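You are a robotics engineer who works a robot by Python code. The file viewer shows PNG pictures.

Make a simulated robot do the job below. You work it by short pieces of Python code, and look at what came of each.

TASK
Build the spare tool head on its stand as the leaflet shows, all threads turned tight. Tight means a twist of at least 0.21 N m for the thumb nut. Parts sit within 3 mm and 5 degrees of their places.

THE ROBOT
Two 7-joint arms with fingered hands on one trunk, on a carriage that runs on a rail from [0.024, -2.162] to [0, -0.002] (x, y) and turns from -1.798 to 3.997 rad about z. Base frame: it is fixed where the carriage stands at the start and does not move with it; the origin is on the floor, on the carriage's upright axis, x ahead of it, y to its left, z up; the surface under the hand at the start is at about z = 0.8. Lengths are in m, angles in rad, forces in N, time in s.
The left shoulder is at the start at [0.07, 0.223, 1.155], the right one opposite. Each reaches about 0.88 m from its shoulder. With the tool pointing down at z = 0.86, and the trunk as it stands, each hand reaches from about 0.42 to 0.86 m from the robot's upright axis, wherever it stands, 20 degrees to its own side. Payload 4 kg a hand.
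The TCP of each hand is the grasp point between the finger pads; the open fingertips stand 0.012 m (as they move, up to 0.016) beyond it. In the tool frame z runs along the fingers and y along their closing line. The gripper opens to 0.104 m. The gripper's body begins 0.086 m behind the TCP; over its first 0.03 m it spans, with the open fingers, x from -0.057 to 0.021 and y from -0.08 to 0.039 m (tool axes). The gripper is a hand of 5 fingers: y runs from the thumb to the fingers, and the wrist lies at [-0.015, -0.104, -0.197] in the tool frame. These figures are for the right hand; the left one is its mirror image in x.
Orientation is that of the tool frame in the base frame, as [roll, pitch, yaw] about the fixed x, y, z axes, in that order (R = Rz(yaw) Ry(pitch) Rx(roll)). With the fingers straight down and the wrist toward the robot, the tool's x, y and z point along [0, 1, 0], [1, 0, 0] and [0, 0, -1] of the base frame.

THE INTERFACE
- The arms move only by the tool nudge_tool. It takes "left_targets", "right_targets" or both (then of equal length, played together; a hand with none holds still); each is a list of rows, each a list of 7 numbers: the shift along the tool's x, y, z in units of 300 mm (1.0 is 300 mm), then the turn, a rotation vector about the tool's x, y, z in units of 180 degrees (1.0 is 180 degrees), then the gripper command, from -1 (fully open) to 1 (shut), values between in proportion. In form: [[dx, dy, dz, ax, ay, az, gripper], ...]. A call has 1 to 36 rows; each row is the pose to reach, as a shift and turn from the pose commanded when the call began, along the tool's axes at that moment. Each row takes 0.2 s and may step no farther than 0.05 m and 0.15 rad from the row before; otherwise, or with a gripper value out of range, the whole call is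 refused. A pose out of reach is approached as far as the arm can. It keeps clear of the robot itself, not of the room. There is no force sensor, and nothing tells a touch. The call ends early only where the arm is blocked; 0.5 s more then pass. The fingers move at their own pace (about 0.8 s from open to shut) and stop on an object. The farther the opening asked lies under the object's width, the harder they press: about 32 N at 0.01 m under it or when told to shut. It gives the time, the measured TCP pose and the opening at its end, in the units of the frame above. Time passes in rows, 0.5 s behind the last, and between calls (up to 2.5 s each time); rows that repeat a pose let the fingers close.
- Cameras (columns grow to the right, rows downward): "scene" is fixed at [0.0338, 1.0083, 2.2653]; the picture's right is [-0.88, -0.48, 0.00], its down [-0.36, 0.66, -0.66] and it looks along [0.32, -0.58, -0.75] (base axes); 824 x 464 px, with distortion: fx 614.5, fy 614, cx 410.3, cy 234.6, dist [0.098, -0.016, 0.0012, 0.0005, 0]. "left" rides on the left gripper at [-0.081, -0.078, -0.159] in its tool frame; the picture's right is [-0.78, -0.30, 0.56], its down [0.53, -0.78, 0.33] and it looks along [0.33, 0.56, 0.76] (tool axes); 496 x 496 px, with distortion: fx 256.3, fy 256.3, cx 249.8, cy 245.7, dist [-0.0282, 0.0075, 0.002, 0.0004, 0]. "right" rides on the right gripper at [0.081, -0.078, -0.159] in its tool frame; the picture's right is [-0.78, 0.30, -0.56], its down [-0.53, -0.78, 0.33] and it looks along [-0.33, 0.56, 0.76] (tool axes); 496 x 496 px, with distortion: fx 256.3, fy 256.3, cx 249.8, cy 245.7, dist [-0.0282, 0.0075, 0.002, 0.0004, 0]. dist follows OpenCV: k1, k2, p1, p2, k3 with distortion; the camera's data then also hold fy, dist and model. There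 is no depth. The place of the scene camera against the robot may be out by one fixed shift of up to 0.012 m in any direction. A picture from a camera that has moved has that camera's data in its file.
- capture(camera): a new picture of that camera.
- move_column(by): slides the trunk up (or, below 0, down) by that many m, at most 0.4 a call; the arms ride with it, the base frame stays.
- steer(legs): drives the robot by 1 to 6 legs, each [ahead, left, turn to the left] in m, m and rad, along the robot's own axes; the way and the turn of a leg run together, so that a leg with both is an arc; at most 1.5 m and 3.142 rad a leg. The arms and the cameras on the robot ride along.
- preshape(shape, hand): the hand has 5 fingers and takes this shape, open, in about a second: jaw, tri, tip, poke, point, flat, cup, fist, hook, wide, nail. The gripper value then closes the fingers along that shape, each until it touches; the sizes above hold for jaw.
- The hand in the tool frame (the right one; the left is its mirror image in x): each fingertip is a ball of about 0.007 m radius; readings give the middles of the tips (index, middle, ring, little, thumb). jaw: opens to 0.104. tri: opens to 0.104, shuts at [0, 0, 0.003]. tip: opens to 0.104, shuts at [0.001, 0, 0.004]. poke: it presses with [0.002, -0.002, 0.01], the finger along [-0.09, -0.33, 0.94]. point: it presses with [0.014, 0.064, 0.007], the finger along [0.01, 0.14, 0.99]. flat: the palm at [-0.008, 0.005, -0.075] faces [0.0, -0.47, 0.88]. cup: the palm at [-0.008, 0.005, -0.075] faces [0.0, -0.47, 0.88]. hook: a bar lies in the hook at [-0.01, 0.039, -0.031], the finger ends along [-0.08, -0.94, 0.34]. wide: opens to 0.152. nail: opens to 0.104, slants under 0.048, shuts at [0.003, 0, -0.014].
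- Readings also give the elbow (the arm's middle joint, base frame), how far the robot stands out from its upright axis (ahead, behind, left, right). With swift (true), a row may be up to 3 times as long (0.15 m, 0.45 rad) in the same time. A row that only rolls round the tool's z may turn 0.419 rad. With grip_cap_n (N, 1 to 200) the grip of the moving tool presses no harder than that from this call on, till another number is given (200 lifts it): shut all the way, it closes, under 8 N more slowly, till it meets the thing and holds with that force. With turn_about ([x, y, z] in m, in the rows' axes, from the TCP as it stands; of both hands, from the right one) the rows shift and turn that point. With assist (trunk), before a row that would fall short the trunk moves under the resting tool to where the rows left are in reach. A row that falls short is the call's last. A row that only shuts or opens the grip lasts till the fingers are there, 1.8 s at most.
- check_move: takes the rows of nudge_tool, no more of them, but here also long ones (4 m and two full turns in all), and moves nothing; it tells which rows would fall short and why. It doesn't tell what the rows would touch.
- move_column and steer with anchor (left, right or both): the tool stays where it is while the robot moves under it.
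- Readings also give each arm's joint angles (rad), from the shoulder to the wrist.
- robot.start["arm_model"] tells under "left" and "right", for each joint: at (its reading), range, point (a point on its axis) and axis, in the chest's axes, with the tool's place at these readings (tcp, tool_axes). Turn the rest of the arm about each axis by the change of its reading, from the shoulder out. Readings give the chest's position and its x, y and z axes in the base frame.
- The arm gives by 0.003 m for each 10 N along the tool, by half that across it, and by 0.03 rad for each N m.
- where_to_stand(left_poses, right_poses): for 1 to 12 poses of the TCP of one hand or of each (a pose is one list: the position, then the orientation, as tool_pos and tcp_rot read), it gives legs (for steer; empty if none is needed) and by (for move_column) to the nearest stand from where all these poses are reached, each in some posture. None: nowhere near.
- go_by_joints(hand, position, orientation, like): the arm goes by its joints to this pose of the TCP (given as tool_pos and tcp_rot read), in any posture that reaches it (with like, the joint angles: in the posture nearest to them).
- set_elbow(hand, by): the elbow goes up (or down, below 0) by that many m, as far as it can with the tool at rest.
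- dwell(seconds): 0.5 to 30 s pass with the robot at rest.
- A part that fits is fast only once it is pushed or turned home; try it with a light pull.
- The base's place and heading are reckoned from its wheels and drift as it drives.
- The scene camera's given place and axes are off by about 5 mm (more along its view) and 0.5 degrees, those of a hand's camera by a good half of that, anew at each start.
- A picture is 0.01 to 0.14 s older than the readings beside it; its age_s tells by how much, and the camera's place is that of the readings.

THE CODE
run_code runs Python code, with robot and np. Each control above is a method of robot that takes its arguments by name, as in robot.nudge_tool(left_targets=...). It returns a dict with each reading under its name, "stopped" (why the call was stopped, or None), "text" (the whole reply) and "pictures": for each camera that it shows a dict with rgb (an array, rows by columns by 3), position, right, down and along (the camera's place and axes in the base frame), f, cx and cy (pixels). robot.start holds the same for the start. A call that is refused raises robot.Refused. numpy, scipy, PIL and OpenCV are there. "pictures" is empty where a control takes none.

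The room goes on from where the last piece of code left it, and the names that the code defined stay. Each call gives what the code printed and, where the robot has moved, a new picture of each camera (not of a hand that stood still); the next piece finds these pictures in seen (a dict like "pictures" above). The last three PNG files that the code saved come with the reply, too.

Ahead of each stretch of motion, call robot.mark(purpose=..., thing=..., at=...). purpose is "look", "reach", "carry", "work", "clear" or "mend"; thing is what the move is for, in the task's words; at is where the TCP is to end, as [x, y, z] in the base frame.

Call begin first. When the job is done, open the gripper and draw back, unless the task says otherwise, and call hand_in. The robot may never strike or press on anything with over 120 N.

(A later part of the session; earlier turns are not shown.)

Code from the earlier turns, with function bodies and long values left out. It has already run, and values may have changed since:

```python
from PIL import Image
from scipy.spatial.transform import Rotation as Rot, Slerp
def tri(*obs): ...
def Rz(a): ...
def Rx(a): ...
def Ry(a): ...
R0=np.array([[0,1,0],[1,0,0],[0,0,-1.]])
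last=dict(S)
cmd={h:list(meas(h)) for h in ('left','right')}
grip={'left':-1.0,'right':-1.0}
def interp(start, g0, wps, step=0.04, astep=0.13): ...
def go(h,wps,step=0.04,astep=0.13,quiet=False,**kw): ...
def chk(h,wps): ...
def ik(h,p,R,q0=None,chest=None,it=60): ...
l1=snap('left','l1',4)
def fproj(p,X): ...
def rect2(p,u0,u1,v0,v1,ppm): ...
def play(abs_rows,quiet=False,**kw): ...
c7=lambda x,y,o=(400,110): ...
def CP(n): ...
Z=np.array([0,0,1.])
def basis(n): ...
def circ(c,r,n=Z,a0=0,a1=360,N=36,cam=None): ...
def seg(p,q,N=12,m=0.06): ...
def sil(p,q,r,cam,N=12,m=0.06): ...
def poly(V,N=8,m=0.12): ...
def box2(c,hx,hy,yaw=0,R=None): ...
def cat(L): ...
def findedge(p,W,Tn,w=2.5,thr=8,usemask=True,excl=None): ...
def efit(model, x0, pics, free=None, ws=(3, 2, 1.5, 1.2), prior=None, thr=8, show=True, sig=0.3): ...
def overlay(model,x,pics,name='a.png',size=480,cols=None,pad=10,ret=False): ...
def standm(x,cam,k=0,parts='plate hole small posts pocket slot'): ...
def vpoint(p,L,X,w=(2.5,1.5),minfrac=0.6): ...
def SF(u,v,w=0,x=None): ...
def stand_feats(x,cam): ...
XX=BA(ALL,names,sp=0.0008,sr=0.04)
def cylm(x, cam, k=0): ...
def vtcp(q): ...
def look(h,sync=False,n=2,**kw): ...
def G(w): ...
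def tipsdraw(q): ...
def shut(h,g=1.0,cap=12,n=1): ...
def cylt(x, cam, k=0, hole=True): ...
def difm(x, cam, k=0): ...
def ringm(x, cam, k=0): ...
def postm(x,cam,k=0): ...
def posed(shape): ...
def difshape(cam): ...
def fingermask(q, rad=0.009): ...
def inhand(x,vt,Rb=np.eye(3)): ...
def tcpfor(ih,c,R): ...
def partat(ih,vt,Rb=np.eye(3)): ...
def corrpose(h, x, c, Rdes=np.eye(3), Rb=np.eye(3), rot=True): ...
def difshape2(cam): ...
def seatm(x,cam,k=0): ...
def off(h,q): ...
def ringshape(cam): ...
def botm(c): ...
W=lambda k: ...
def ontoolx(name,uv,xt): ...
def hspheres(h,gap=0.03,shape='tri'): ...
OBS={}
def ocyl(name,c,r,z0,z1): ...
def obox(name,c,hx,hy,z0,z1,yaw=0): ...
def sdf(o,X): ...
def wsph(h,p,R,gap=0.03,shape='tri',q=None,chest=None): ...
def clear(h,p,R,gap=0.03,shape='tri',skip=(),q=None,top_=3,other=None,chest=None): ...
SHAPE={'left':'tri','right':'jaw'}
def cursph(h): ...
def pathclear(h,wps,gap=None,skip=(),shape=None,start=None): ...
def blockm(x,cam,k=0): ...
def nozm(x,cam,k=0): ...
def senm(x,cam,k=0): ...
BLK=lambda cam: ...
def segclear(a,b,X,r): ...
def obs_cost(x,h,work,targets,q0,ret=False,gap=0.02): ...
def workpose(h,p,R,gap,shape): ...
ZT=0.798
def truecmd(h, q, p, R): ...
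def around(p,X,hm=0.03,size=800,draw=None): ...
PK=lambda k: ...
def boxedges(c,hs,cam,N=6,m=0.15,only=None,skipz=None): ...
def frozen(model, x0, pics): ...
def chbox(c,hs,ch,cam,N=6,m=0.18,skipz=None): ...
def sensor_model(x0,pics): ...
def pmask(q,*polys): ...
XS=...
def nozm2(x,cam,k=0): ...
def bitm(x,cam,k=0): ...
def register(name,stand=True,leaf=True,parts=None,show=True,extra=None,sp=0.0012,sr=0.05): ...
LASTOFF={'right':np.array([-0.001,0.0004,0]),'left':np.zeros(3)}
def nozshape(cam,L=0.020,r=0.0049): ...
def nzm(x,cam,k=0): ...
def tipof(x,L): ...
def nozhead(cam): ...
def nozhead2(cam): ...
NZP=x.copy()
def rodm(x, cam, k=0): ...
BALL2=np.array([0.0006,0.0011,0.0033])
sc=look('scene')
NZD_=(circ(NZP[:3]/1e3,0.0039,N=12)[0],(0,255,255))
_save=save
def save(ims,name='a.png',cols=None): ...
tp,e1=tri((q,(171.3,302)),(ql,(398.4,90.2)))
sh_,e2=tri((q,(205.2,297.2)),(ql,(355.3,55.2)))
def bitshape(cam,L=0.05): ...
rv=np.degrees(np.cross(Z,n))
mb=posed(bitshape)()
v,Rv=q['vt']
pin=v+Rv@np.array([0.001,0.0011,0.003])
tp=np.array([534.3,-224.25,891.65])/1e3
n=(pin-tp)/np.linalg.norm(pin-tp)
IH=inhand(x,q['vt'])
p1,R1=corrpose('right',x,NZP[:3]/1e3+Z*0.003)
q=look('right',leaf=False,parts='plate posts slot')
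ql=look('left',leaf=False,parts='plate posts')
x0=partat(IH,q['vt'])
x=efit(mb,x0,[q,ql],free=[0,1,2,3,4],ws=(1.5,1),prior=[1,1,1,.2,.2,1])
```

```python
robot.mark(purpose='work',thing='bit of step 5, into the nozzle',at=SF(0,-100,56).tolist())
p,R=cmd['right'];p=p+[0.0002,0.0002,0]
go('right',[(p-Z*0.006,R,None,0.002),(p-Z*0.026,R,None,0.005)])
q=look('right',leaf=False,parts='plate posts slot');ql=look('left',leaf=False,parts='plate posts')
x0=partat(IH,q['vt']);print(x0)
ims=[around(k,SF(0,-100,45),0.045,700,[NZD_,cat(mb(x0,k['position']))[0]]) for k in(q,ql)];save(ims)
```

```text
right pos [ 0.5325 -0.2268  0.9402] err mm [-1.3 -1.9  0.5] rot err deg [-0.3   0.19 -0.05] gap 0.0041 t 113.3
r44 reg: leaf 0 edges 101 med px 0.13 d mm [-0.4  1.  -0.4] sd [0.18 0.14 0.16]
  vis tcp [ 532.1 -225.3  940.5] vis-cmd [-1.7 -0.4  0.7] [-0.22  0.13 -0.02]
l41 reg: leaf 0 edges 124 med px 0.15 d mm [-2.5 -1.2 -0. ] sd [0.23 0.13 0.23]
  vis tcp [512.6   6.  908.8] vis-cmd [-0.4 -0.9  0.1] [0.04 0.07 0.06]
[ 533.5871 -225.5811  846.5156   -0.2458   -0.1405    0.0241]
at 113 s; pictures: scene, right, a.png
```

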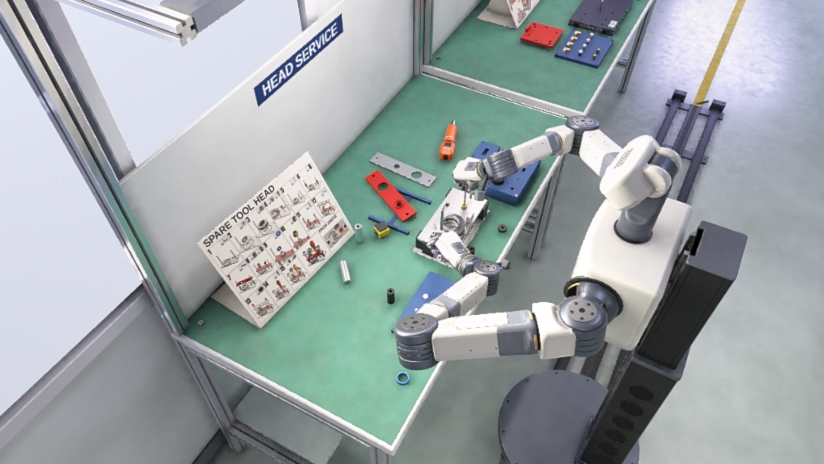

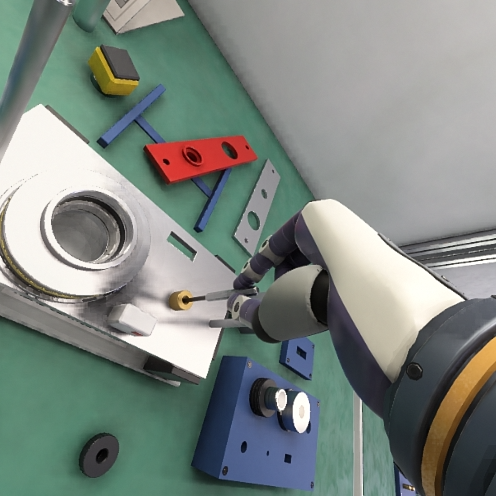

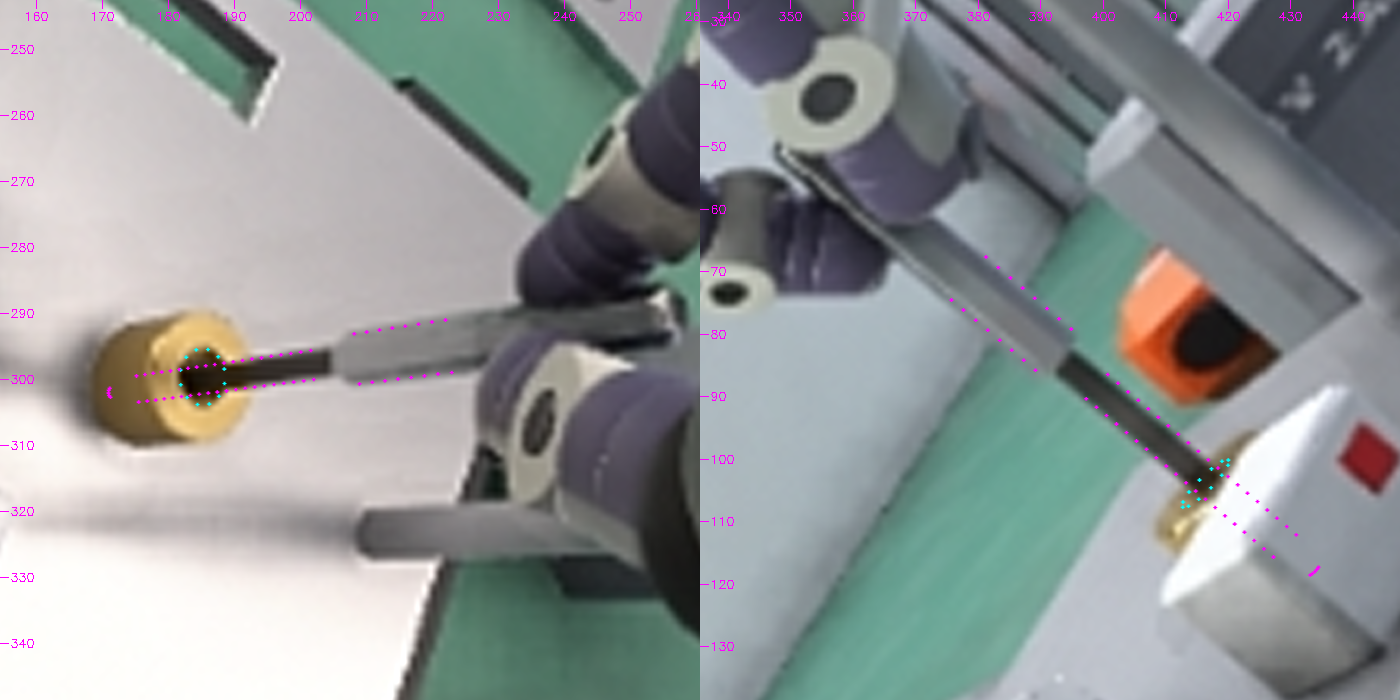

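```python
p,R=cmd['right'];p=p+[0.0002,0.0004,0]
go('right',[(p-Z*0.024,R,None,0.006),(p-Z*0.0305,R,None,0.0025)])
q=look('right',leaf=False,parts='plate posts slot');ql=look('left',leaf=False,parts='plate posts')
x0=partat(IH,q['vt']);print(x0)
ims=[around(k,SF(0,-100,40),0.04,700,[NZD_,cat(mb(x0,k['position']))[0]]) for k in(q,ql)];save(ims)
```

```text
right pos [ 0.5321 -0.2264  0.9104] err mm [-1.9 -1.9  1.2] rot err deg [-0.3   0.19 -0.05] gap 0.0041 t 115.3
r45 reg: leaf 0 edges 95 med px 0.14 d mm [ 1.   1.6 -0.4] sd [0.15 0.12 0.15]
  vis tcp [ 532.1 -225.1  909.8] vis-cmd [-1.9 -0.6  0.6] [-0.17  0.07  0.01]
l42 reg: leaf 0 edges 120 med px 0.16 d mm [-2.4 -1.2 -0. ] sd [0.23 0.13 0.23]
  vis tcp [512.5   6.1 908.9] vis-cmd [-0.5 -0.8  0.2] [0.01 0.07 0.06]
[ 533.6811 -225.3055  815.8979   -0.2      -0.1998    0.0495]
at 115 s; pictures: scene, right, a.png
```

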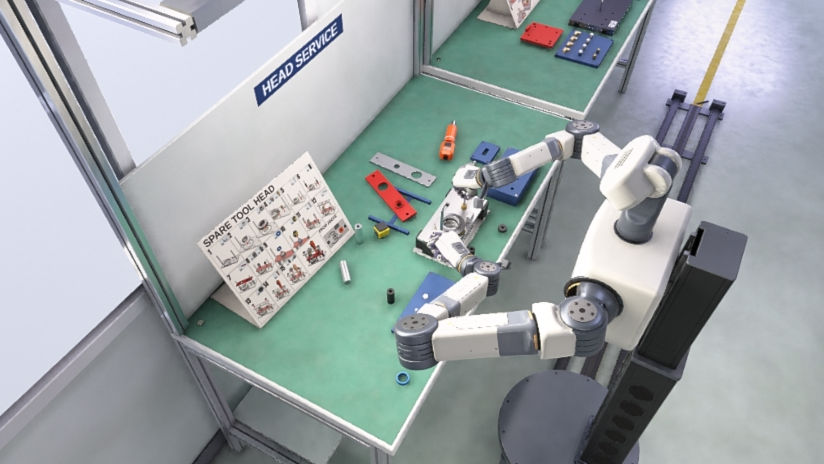

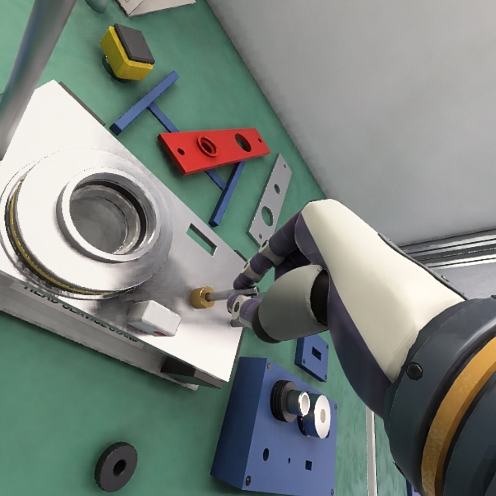

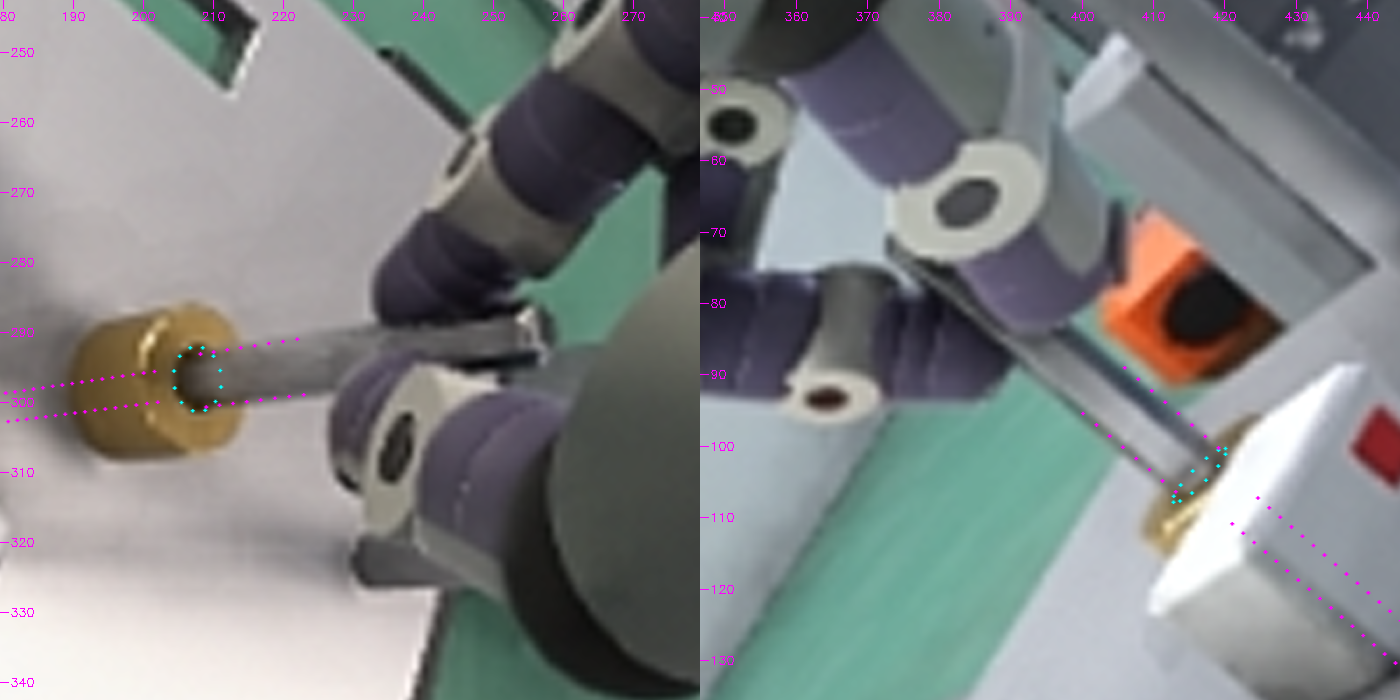

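```python
p,R=cmd['right']
go('right',[(p-Z*0.005,R,None,0.0025)])
q=look('right',leaf=False,parts='plate posts slot');ql=look('left',leaf=False,parts='plate posts')
x0=partat(IH,q['vt']);print(x0)
ims=[around(k,SF(0,-100,40),0.04,700,[NZD_,cat(mb(x0,k['position']))[0]]) for k in(q,ql)]
B_=rect2(l1,0.775,0.945,0.19,0.39,12);save(B_,'b.png');save(ims)
```

```text
right pos [ 0.5325 -0.2257  0.907 ] err mm [-1.5 -1.2  2.8] rot err deg [ 0.1  -0.09 -0.03] gap 0.0062 t 116.2
r46 reg: leaf 0 edges 90 med px 0.1 d mm [-1.5  1.3 -0.7] sd [0.15 0.12 0.14]
  vis tcp [ 532.5 -224.6  908.1] vis-cmd [-1.5 -0.2  3.9] [ 0.29 -0.23  0.07]
l43 reg: leaf 0 edges 117 med px 0.15 d mm [-2.6 -1.1 -0. ] sd [0.23 0.13 0.23]
  vis tcp [512.    6.3 909.1] vis-cmd [-1.  -0.7  0.4] [0.02 0.02 0.06]
[ 534.5895 -224.1066  814.174     0.266    -0.4952    0.1047]
at 116 s; pictures: scene, b.png, a.png
```

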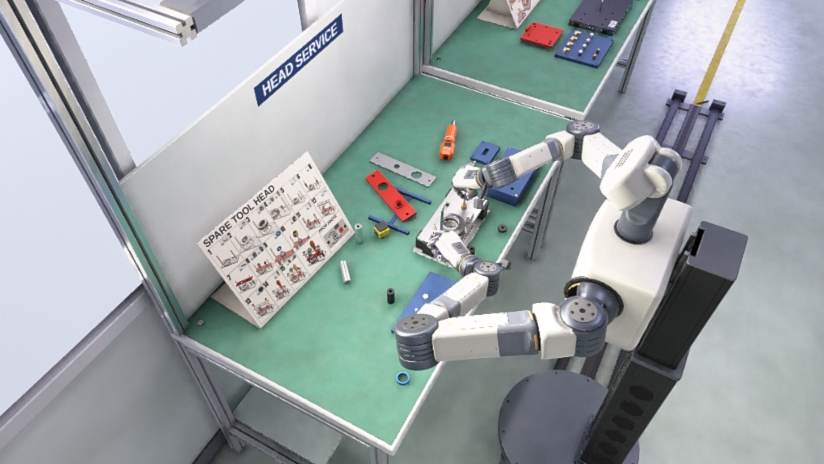

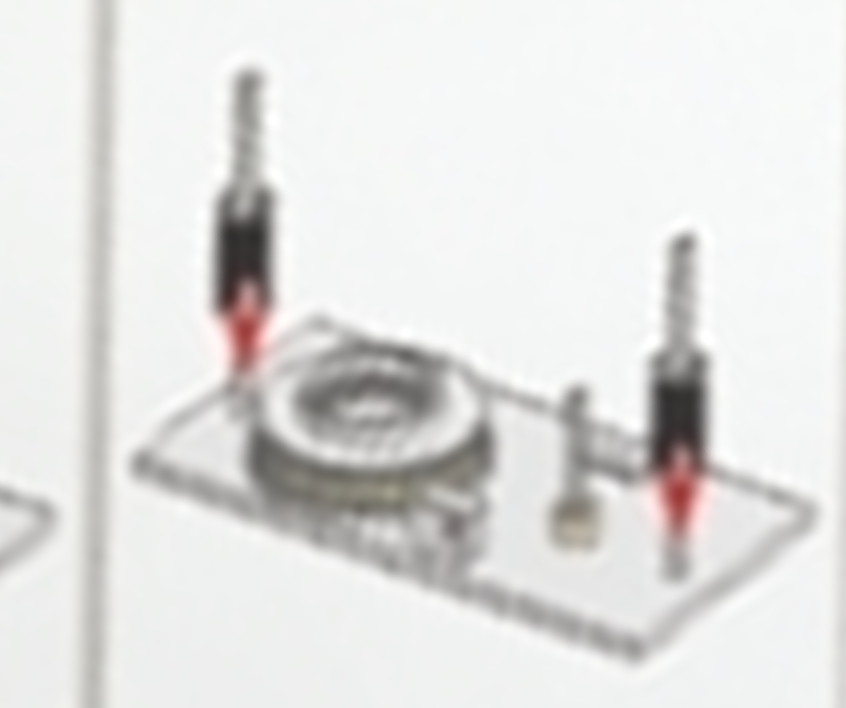

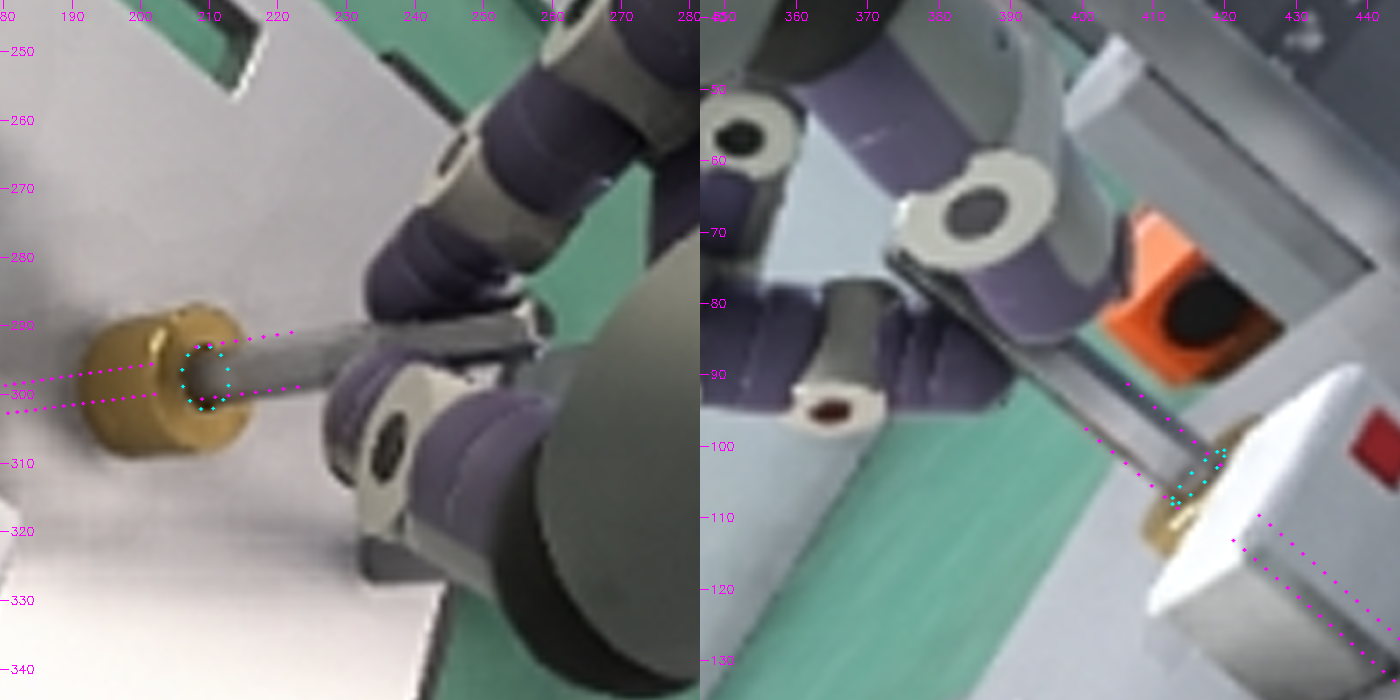

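```python
ocyl('bit',NZP[:2]/1e3,0.004,0.869,0.919)
pv=[CP(n) for n in('r0','r4','r20','r21','l16','l22','sc1')]
SP2=efit(cylm,[442,-131,848,10.8,4.9,49.5],pv,ws=(5,3,2,1.2));overlay(cylm,SP2,pv,size=280,cols=7)
ocyl('black2',SP2[:2]/1e3,0.011,ZT,0.848)
PL,PR_=SF(0,XS[11]),SF(0,XS[12])
for lean in(28,32,36):
    for yaw in(0,15):
        Rr=Rz(yaw)@Rx(lean)@R0;Rl=Rz(-yaw)@Rx(-lean)@R0
        pr=PR_+Z*0.040-Rr@BALL2;pl_=PL+Z*0.040-Rl@BALL2
        qr,e=ik('right',pr,Rr);ql_,e2=ik('left',pl_,Rl)
        print(lean,yaw,'R',clear('right',pr,Rr,0.022,'tip',q=qr),qr.round(1),round(e,4));print('      L',clear('left',pl_,Rl,0.022,'tri',q=ql_),ql_.round(1),round(e2,4))
for yaw in(-45,-30,0,20,35,50,65):
    Rr=Rz(yaw)@Rx(32)@R0;pr=np.r_[SP2[:2]/1e3,0.839]-Rr@BALL2;qr,e=ik('right',pr,Rr)
    print(yaw,clear('right',pr,Rr,0.034,'tip',q=qr,skip=('black2',)),qr.round(1),round(e,4))
```

```text
fit [ 440.29 -131.76  847.19   14.63    4.82   41.89] 
 sd [0.2  0.49 0.78 0.13 0.24 2.34] n [0, 11, 0, 4, 2, 3, 16] med px 0.26
28 0 R [(4.3, 'postR', 'index'), (23.6, 'ctrl', 'little'), (29.6, 'stand', 'thumb')] [ 0.8  1.3 -1.   2.   1.3 -0.7  0.8] 0.0
      L [(5.4, 'ringlight', 'index'), (5.5, 'postL', 'thumb'), (26.0, 'stand', 'middle')] [ 1.3  0.5 -1.6  1.9  0.7 -1.1  1.8] 0.0
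28 15 R [(4.2, 'postR', 'index'), (18.9, 'ctrl', 'little'), (29.6, 'stand', 'thumb')] [ 0.9  1.2 -1.   1.8  1.7 -0.8  0.3] 0.0
      L [(2.8, 'ringlight', 'index'), (5.5, 'postL', 'thumb'), (26.0, 'stand', 'middle')] [ 1.5  0.5 -1.8  1.9  0.9 -0.8  1.6] 0.0001
32 0 R [(4.3, 'postR', 'index'), (20.4, 'ctrl', 'little'), (29.6, 'stand', 'thumb')] [ 0.8  1.3 -1.   1.9  1.4 -0.7  0.7] 0.0
      L [(5.5, 'postL', 'thumb'), (6.0, 'ringlight', 'index'), (25.6, 'stand', 'middle')] [ 1.3  0.5 -1.6  1.9  0.6 -1.   1.9] 0.0001
32 15 R [(4.3, 'postR', 'index'), (15.0, 'ctrl', 'little'), (29.6, 'stand', 'thumb')] [ 0.9  1.2 -1.   1.8  1.8 -0.8  0.2] 0.0001
      L [(3.4, 'ringlight', 'index'), (5.5, 'postL', 'thumb'), (25.6, 'stand', 'middle')] [ 1.5  0.5 -1.8  1.9  0.9 -0.7  1.6] 0.0001
36 0 R [(4.3, 'postR', 'index'), (17.5, 'ctrl', 'little'), (29.6, 'stand', 'thumb')] [ 0.8  1.3 -1.   1.9  1.5 -0.6  0.7] 0.0
      L [(5.5, 'postL', 'middle'), (6.7, 'ringlight', 'index'), (25.2, 'stand', 'middle')] [ 1.3  0.5 -1.6  1.9  0.6 -0.9  1.9] 0.0001
36 15 R [(4.3, 'postR', 'index'), (11.4, 'ctrl', 'little'), (29.6, 'stand', 'thumb')] [ 0.8  1.2 -1.   1.7  1.9 -0.8  0.1] 0.0
      L [(4.1, 'ringlight', 'index'), (5.5, 'postL', 'middle'), (25.2, 'stand', 'middle')] [ 1.5  0.6 -1.8  1.8  0.9 -0.6  1.6] 0.0002
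-45 [(9.9, 'stand', 'index'), (24.0, 'sensor', 'index'), (26.2, 'ringlight', 'index')] [ 0.6  0.8 -1.2  2.4 -0.  -1.7  2.2] 0.0002
-30 [(4.6, 'stand', 'index'), (15.0, 'sensor', 'index'), (20.7, 'ringlight', 'index')] [ 0.5  0.9 -1.1  2.4  0.1 -1.4  2. ] 0.0
0 [(-3.9, 'stand', 'index'), (3.2, 'ringlight', 'index'), (6.3, 'sensor', 'ring')] [ 0.6  1.1 -1.   2.3  0.6 -0.8  1.5] 0.0
20 [(-12.6, 'sensor', 'little'), (-6.2, 'stand', 'little'), (-5.6, 'ringlight', 'index')] [ 0.7  1.1 -1.1  2.1  1.1 -0.7  0.8] 0.0001
35 [(-12.1, 'sensor', 'little'), (-11.6, 'stand', 'little'), (-9.0, 'ringlight', 'index')] [ 0.8  1.1 -1.1  2.   1.6 -0.7  0.2] 0.0
50 [(-20.6, 'ringlight', 'little'), (-11.6, 'stand', 'little'), (-5.5, 'sensor', 'palm')] [ 0.9  1.  -1.1  1.9  1.8 -0.9 -0.1] 0.0
65 [(-27.9, 'postR', 'wrist'), (-27.6, 'ringlight', 'little'), (-11.6, 'stand', 'little')] [ 0.9  0.9 -1.1  1.7  1.9 -1.1 -0.4] 0.0
at 116 s; pictures: a.png
```

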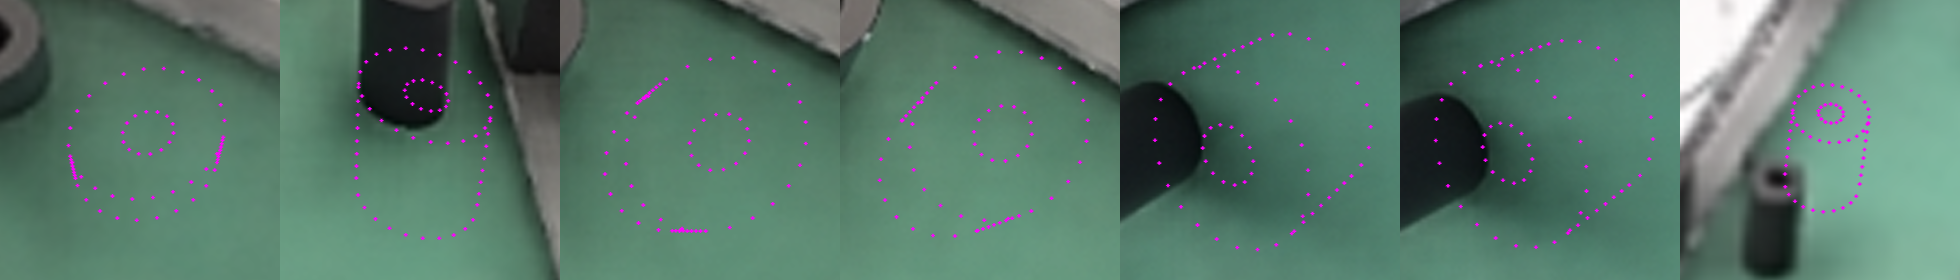

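```python
X_,e=tri((CP('r0'),(38.2,292.5)),(CP('r20'),(66,308)),(CP('r4'),(76.5,103.5)),(CP('l22'),(286,428)));print(X_,e)
SP2=efit(cylm,[*X_*1e3,10.8,4.9,49.5],pv,ws=(3,2,1.2));ims=overlay(cylm,SP2,pv,size=280,ret=True)
ocyl('black2',SP2[:2]/1e3,0.011,ZT,0.848)
X1,e=tri((CP('r4'),(46,86.5)),(CP('l22'),(265,465)),(CP('l16'),(271.5,466.5)),(CP('sc1'),c7(479,1141)));print('nut1',X1,e)
X2=XX[('F','nut2')];print(X2)
pn1=[CP(n) for n in('r4','l22','l16','r11','l23')];N1=efit(cylm,[*X1*1e3,14,4,9],pn1,ws=(3,2,1.2));ims+=overlay(cylm,N1,pn1,size=280,ret=True)
pn2=[CP(n) for n in('r4','r20','r22','r44','r28')];N2=efit(cylm,[*X2*1e3,14,4,9],pn2,ws=(3,2,1.2));ims+=overlay(cylm,N2,pn2,size=280,ret=True)
save(ims,cols=6)
for lean in(28,32):
  for yaw in(-45,-30,-15,0):
    Rr=Rz(yaw)@Rx(lean)@R0;pr=np.r_[SP2[:2]/1e3,0.839]-Rr@BALL2;qr,e=ik('right',pr,Rr)
    print(lean,yaw,clear('right',pr,Rr,0.034,'tip',q=qr,skip=('black2',)),qr.round(1),round(e,4))
```

```text
[ 0.4435 -0.093   0.8488] [array([-0.6,  0.1]), array([ 1.5, -0.5]), array([-0.5, -0.3]), array([ 0.2, -0.6])]
fit [443.68 -92.35 847.47  10.73   5.09  49.86] 
 sd [0.03 0.04 0.08 0.02 0.04 0.18] n [64, 61, 63, 64, 62, 64, 59] med px 0.24
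nut1 [ 0.4223 -0.0331  0.8109] [array([ 0.3, -1. ]), array([ 0.8, -1.2]), array([0.4, 0.3]), array([0.2, 0.1])]
[ 0.4075 -0.2451  0.8104]
fit [422.42 -32.57 811.84  14.2    4.31   8.63] 
 sd [0.03 0.04 0.06 0.03 0.05 0.18] n [64, 61, 62, 64, 23] med px 0.23
fit [ 406.89 -246.04  812.22   14.17    4.87    9.06] 
 sd [0.03 0.06 0.1  0.03 0.04 0.17] n [64, 64, 64, 63, 52] med px 0.28
28 -45 [(6.2, 'stand', 'index'), (17.2, 'ringlight', 'index'), (29.6, 'table', 'thumb')] [ 0.6  0.6 -1.2  2.3  0.  -1.9  2.2] 0.0001
28 -30 [(1.0, 'stand', 'index'), (7.3, 'ringlight', 'index'), (29.6, 'table', 'thumb')] [ 0.6  0.7 -1.2  2.4  0.1 -1.6  2. ] 0.0
28 -15 [(-3.3, 'stand', 'index'), (-0.3, 'ringlight', 'index'), (23.4, 'sensor', 'little')] [ 0.6  0.9 -1.1  2.4  0.3 -1.3  1.8] 0.0001
28 0 [(-6.1, 'stand', 'index'), (-4.3, 'ringlight', 'index'), (3.8, 'sensor', 'little')] [ 0.6  0.9 -1.1  2.3  0.5 -1.   1.5] 0.0
32 -45 [(6.1, 'stand', 'index'), (18.7, 'ringlight', 'index'), (29.6, 'table', 'thumb')] [ 0.6  0.6 -1.2  2.3 -0.  -1.8  2.2] 0.0002
32 -30 [(1.2, 'stand', 'index'), (8.5, 'ringlight', 'index'), (29.6, 'table', 'thumb')] [ 0.6  0.8 -1.2  2.4  0.1 -1.5  2. ] 0.0
32 -15 [(-3.5, 'stand', 'index'), (0.1, 'ringlight', 'index'), (22.5, 'sensor', 'ring')] [ 0.6  0.9 -1.1  2.4  0.2 -1.2  1.8] 0.0002
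32 0 [(-6.1, 'stand', 'index'), (-5.0, 'ringlight', 'index'), (2.2, 'sensor', 'little')] [ 0.6  1.  -1.1  2.3  0.5 -0.9  1.5] 0.0
at 116 s; pictures: a.png
```

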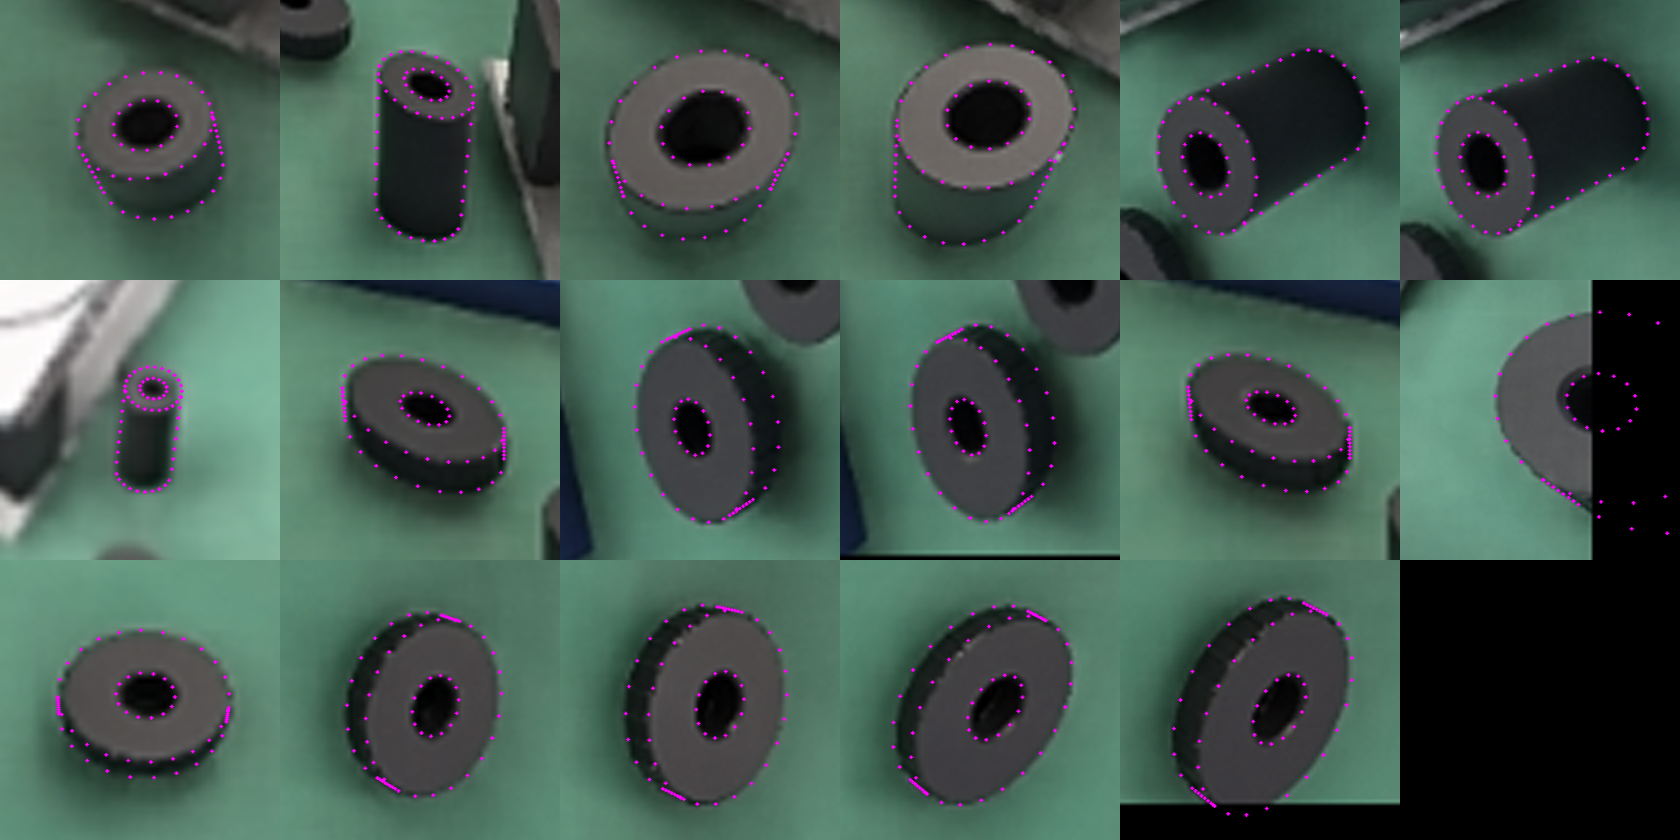

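```python
ocyl('nut1',N1[:2]/1e3,0.0145,ZT,0.812);ocyl('nut2',N2[:2]/1e3,0.0145,ZT,0.812)
def both_clear(rows,skip=(),gaps={}):
    n=max(len(v) for v in rows.values());best={};qs={h:np.array(last[h+'_joint angles']) for h in('left','right')};err={h:0 for h in rows}
    full={h:([(cmd[h][0],cmd[h][1],grip[h])]+rows.get(h,[])) for h in('left','right')}
    for h in full: full[h]=full[h]+[full[h][-1]]*(n+1-len(full[h]))
    for i in range(n):
        for t in(0.33,0.67,1):
            cur={}
            for h in full:
                a,b=full[h][i],full[h][i+1];p=a[0]*(1-t)+b[0]*t;R=a[1]@Rot.from_rotvec(Rot.from_matrix(a[1].T@b[1]).as_rotvec()*t).as_matrix();g=gaps.get(h,(1-(a[2]*(1-t)+b[2]*t))*0.052)
                if h in rows: qs[h],e=ik(h,p,R,qs[h]);err[h]=max(err[h],round(e,4))
                cur[h]=(p,R,g,wsph(h,p,R,g,SHAPE[h],qs[h]))
            for h in rows:
                p,R,g,_=cur[h]
                for d,k,nm in clear(h,p,R,g,SHAPE[h],skip,qs[h],4,cur['left' if h=='right' else 'right'][3]):
                    if (h,k) not in best or d<best[(h,k)][0]: best[(h,k)]=(d,h,k,nm,i)
    print('rows',{h:len(v) for h,v in rows.items()},sorted(best.values())[:7],err,{h:qs[h].round(1).tolist() for h in rows})
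def rows(h,wps,step=0.045,astep=0.135): return interp(cmd[h],grip[h],wps,step,astep)
robot.mark(purpose='clear',thing='bit of step 5',at=[0.53,-0.222,0.955])
p,R=cmd['right']
go('right',[(p+Z*0.003,R,None),(p+Z*0.003,R,G(0.024))],quiet=True)
cmd['left']=list(ql['vt']);LASTOFF['left']=np.zeros(3)
p,R=cmd['right']
RR=Rz(-40)@Rx(28)@R0;RLb=Rx(-28)@R0
BALL3=np.array([0.0008,0.0012,0.0035])
SP1=np.array([575.5,156.7,847.8,10.75,5.0,49.8])
gr=np.r_[SP2[:2]/1e3,0.838]-RR@BALL2;gl=np.r_[SP1[:2]/1e3,0.836]-RLb@BALL3
a=rows('left',[((0.53,0.07,0.95),Rz(-25)@Ry(-22)@Rx(5)@R0,G(0.03)),(gl+Z*0.05,RLb,G(0.04))])
b=rows('right',[(p+Z*0.04,R,None,0.02),((0.47,-0.21,0.96),Rz(-8)@Rx(-6)@R0,G(0.03)),((0.44,-0.15,0.93),Rz(-28)@Rx(15)@R0,None),(gr+Z*0.045,RR,G(0.032))])
both_clear({'left':a,'right':b},skip=('bit',));chk('right',[(x_[0],x_[1]) for x_ in b]+[(gr,RR)])
```

```text
rows {'left': 9, 'right': 11} [(8.7, 'right', 'postR', 'little', 2), (17.5, 'right', 'ringlight', 'index', 10), (21.4, 'right', 'stand', 'index', 10), (26.9, 'right', 'black2', 'index', 10), (27.0, 'left', 'black1', 'middle', 8), (29.1, 'right', 'sensor', 'thumb', 0), (31.2, 'right', 'nozzle', 'thumb', 0)] {'left': np.float64(0.0002), 'right': np.float64(0.0002)} {'left': [1.6, 1.0, -1.9, 1.9, 1.0, -0.6, 1.4], 'right': [0.8, 0.6, -1.2, 2.4, 0.2, -1.9, 2.1]}
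every row is in reach
right fingertips at the last pose, as now bent (base frame): [[0.457, -0.107, 0.837], [0.417, -0.117, 0.881], [0.404, -0.128, 0.88], [0.394, -0.139, 0.881], [0.426, -0.081, 0.838]]
at 118 s; pictures: scene, right
```

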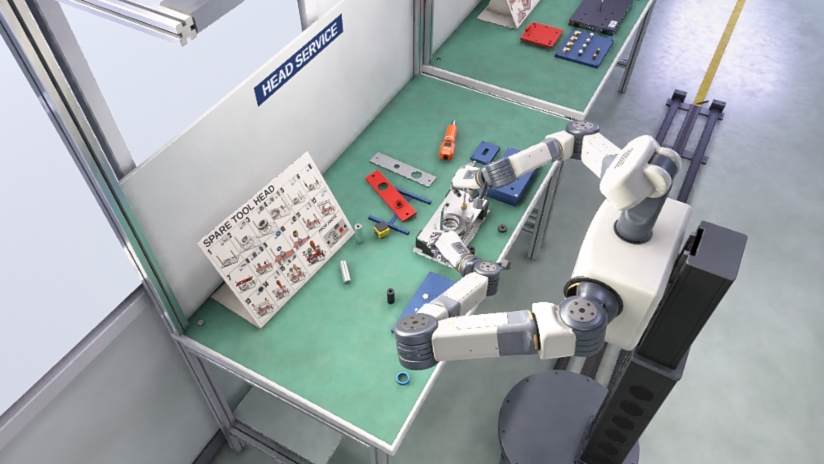

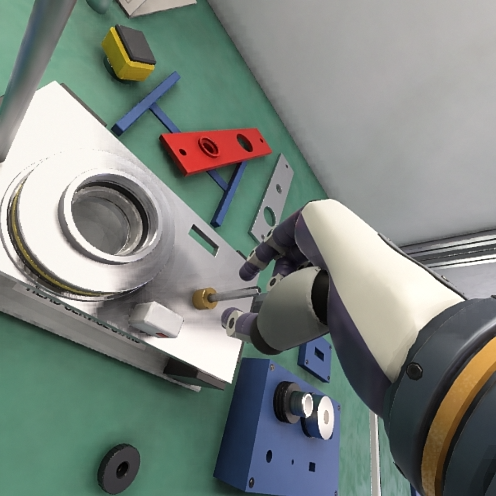

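```python
robot.mark(purpose='reach',thing='black spacers of step 6',at=gr.tolist())
play({'left':a,'right':b})
PP='plate posts pocket slot'
q=look('right',leaf=False,parts='plate posts slot');ql=look('left',stand=False)
xr=efit(cylm,SP2,[q],free=[0,1]);xl=efit(cylm,SP1,[ql],free=[0,1])
save([around(q,np.r_[xr[:2]/1e3,0.85],0.06,700,tipsdraw(q)+[cat(cylm(xr,q['position']))[0]]),around(ql,np.r_[xl[:2]/1e3,0.85],0.06,700,tipsdraw(ql)+[cat(cylm(xl,ql['position']))[0]])])
```

```text
left pos [0.5773 0.1555 0.8905] err mm [ 3.  -2.1  1. ] rot err deg [-0.02 -0.08  0.05] gap 0.0376 t 120.3
right pos [ 0.4426 -0.0941  0.8861] err mm [ 1.1 -0.9  0.5] rot err deg [0.07 0.05 0.06] gap 0.0284 t 120.3
r47 reg: leaf 0 edges 144 med px 0.13 d mm [ 0.3  1.  -0.9] sd [0.19 0.15 0.24]
  vis tcp [440.3 -92.9 885.8] vis-cmd [-1.2  0.4  0.2] [0.05 0.12 0.13]
l44 reg: leaf 49 edges 0 med px 0.05 d mm [-0.4  0.9  0.3] sd [0.22 0.34 0.33]
  vis tcp [576.2 157.6 891.2] vis-cmd [ 1.9 -0.   1.8] [-0.02 -0.1   0.08]
fit [443.77 -92.81 847.47  10.73   5.09  49.86] 
 sd [0.07 0.08 0.   0.   0.   0.  ] n [46] med px 0.2
fit [575.79 156.84 847.8   10.75   5.    49.8 ] 
 sd [0.08 0.07 0.   0.   0.   0.  ] n [44] med px 0.21
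at 120 s; pictures: scene, right, left, a.png
```

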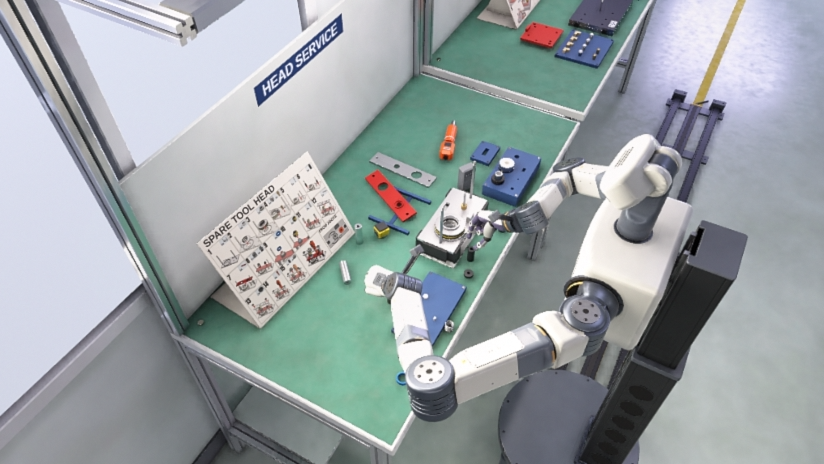

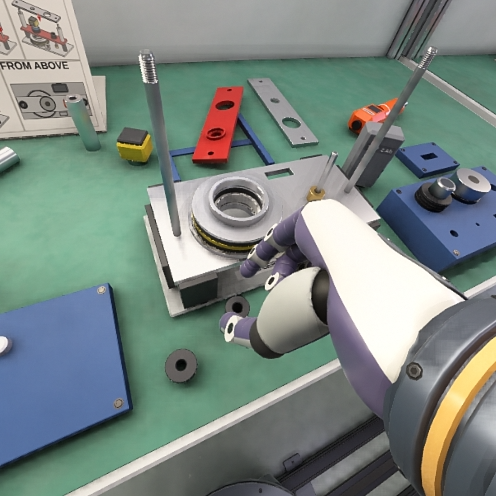

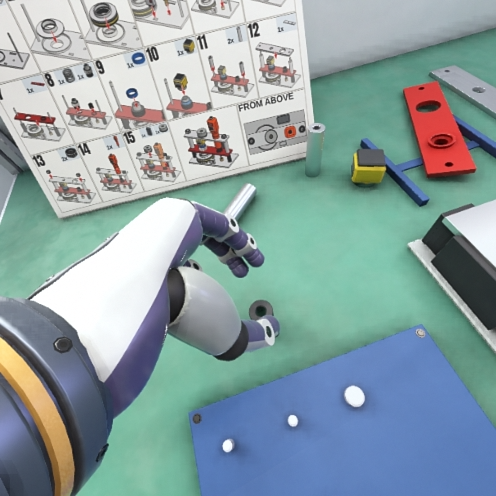

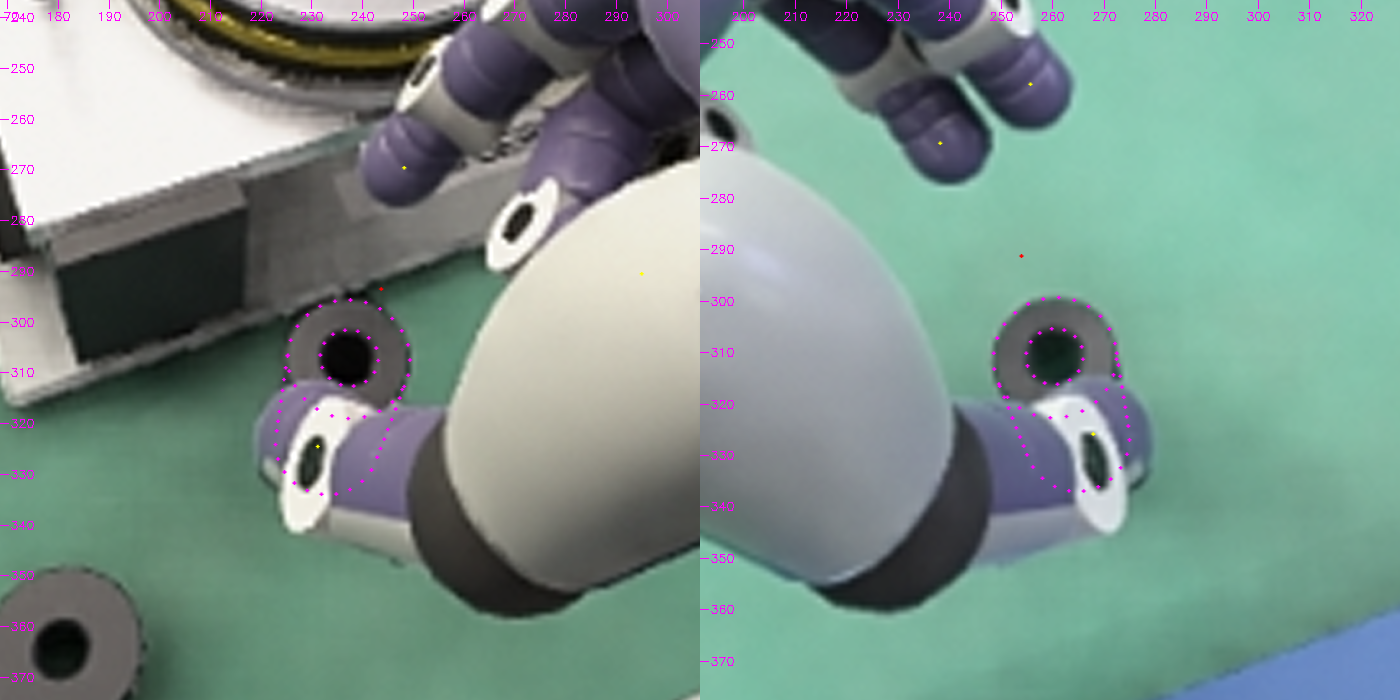

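```python
import inspect
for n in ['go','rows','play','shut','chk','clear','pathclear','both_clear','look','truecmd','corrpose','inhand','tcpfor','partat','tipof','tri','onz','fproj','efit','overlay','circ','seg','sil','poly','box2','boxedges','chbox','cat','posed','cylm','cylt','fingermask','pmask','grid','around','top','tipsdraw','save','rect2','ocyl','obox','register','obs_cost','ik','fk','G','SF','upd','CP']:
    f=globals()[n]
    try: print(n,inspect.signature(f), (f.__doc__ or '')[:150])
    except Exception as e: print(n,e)
print(list(OBS.keys()) if isinstance(OBS,dict) else OBS)
print(cmd,grip,SHAPE)
print(gr,gl,BALL2,BALL3)
s=robot.capture(camera='scene')
from PIL import Image
Image.fromarray(s['pictures']['scene']['rgb']).resize((1648,928),Image.LANCZOS).save('s.png')
```

```text
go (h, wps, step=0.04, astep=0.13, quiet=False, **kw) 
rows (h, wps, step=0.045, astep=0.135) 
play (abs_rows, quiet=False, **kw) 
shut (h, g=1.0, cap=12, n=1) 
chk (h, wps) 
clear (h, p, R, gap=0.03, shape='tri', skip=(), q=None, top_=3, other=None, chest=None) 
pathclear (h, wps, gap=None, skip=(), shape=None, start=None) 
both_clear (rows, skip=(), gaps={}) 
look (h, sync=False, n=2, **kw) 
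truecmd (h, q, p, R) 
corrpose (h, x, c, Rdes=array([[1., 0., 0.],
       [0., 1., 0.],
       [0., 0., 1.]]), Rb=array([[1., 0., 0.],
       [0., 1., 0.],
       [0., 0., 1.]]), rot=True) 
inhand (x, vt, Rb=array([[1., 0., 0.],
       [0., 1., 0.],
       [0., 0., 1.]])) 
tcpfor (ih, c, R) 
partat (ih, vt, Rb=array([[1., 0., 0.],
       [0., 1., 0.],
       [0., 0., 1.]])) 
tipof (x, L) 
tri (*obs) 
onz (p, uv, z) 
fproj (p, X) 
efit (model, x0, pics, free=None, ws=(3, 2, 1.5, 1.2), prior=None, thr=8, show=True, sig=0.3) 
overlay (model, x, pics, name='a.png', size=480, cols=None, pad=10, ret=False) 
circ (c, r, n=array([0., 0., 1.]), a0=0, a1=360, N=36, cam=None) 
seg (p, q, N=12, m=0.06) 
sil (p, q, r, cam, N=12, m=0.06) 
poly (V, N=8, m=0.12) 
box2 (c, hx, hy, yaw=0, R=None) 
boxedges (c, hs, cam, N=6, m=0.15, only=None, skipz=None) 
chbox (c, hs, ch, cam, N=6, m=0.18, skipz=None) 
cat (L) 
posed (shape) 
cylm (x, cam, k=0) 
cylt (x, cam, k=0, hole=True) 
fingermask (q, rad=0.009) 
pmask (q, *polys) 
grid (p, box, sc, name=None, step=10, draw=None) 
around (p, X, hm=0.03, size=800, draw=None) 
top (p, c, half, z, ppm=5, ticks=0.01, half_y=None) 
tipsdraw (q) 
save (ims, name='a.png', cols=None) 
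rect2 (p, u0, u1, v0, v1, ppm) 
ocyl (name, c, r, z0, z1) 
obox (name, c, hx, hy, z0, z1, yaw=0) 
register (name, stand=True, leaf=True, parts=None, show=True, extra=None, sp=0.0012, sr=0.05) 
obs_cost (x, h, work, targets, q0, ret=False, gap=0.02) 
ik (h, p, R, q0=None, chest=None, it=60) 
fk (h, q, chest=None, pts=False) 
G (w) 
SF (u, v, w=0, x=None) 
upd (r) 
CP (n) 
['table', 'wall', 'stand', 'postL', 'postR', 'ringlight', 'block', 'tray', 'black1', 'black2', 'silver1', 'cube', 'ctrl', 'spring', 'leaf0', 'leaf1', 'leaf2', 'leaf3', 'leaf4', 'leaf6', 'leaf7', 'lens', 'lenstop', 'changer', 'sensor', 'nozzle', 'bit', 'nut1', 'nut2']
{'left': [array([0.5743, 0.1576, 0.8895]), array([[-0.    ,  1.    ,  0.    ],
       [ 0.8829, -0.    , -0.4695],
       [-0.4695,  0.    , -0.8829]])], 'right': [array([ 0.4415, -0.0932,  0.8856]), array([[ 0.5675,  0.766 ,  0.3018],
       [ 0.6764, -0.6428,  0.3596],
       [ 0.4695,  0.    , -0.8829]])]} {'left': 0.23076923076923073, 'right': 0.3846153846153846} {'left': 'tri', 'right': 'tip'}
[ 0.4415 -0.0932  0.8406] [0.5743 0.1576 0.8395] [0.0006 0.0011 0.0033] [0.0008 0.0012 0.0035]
at 120 s; pictures: s.png
```

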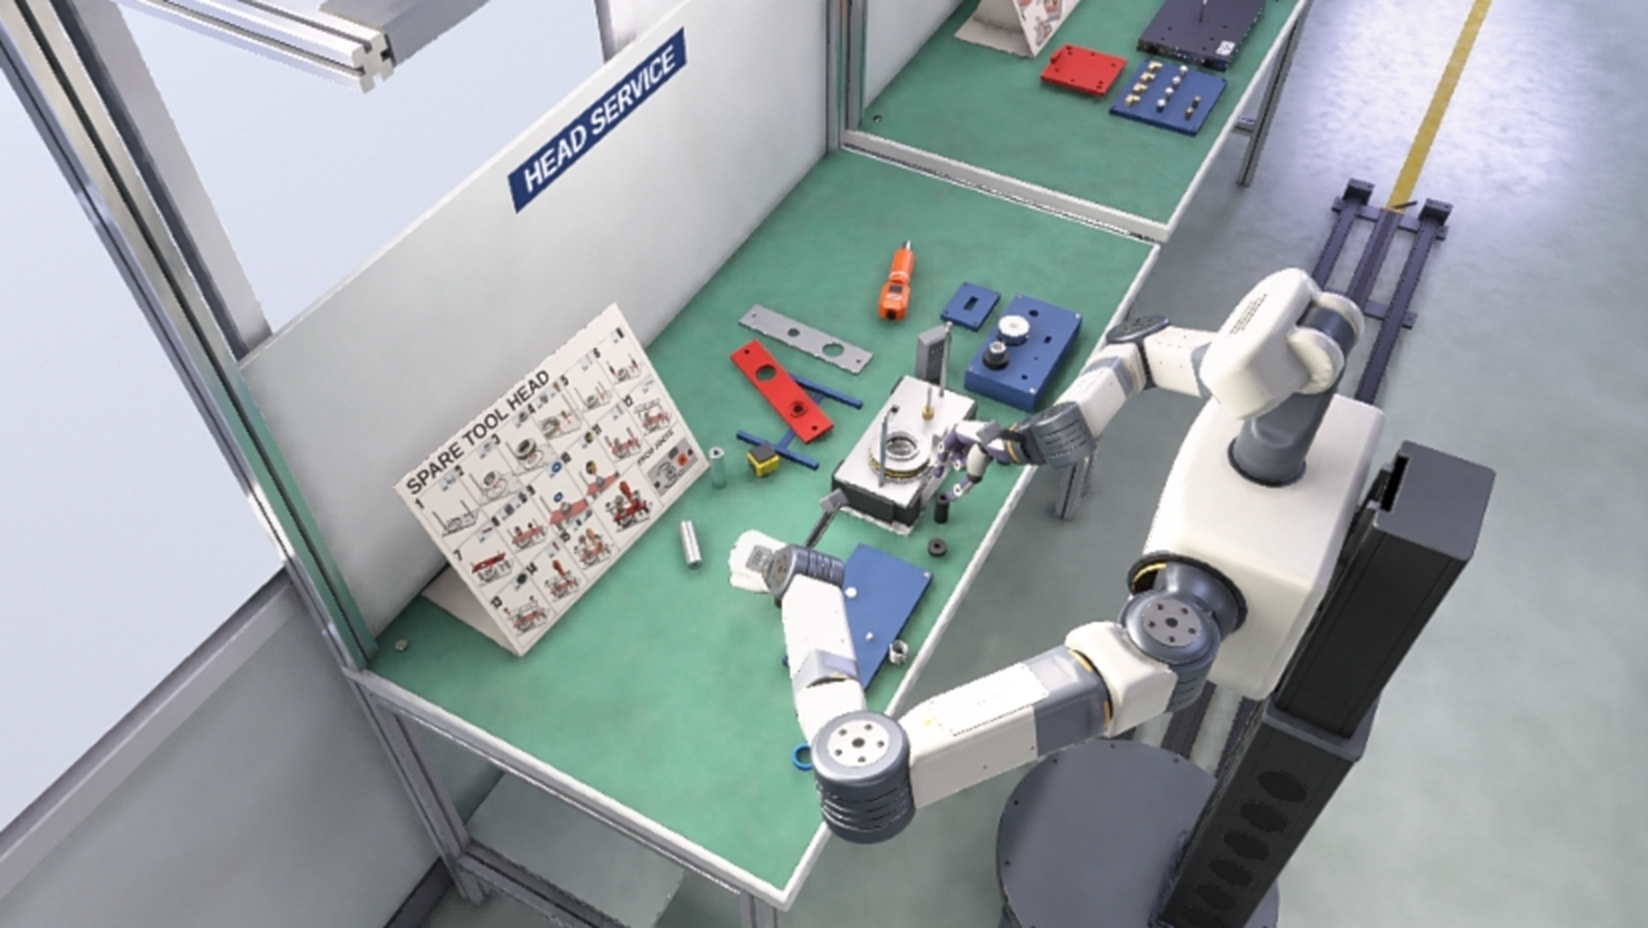

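```python
print(q.keys())
print(OBS['black1'],OBS['postL'])
save([q['rgb'],ql['rgb']],'a.png')
```

```text
dict_keys(['position', 'right', 'down', 'along', 'f', 'cx', 'cy', 'fy', 'dist', 'model', 'age_s', 'rgb', 'tool', 'cmd', 'hand', 'tips', 'raw', 'name', 'vt', 'f32'])
('c', array([0.5755, 0.1567]), 0.011, 0.799, 0.849) ('c', array([ 0.5319, -0.0625]), 0.004, 0.85, 1.009)
at 120 s; pictures: a.png
```

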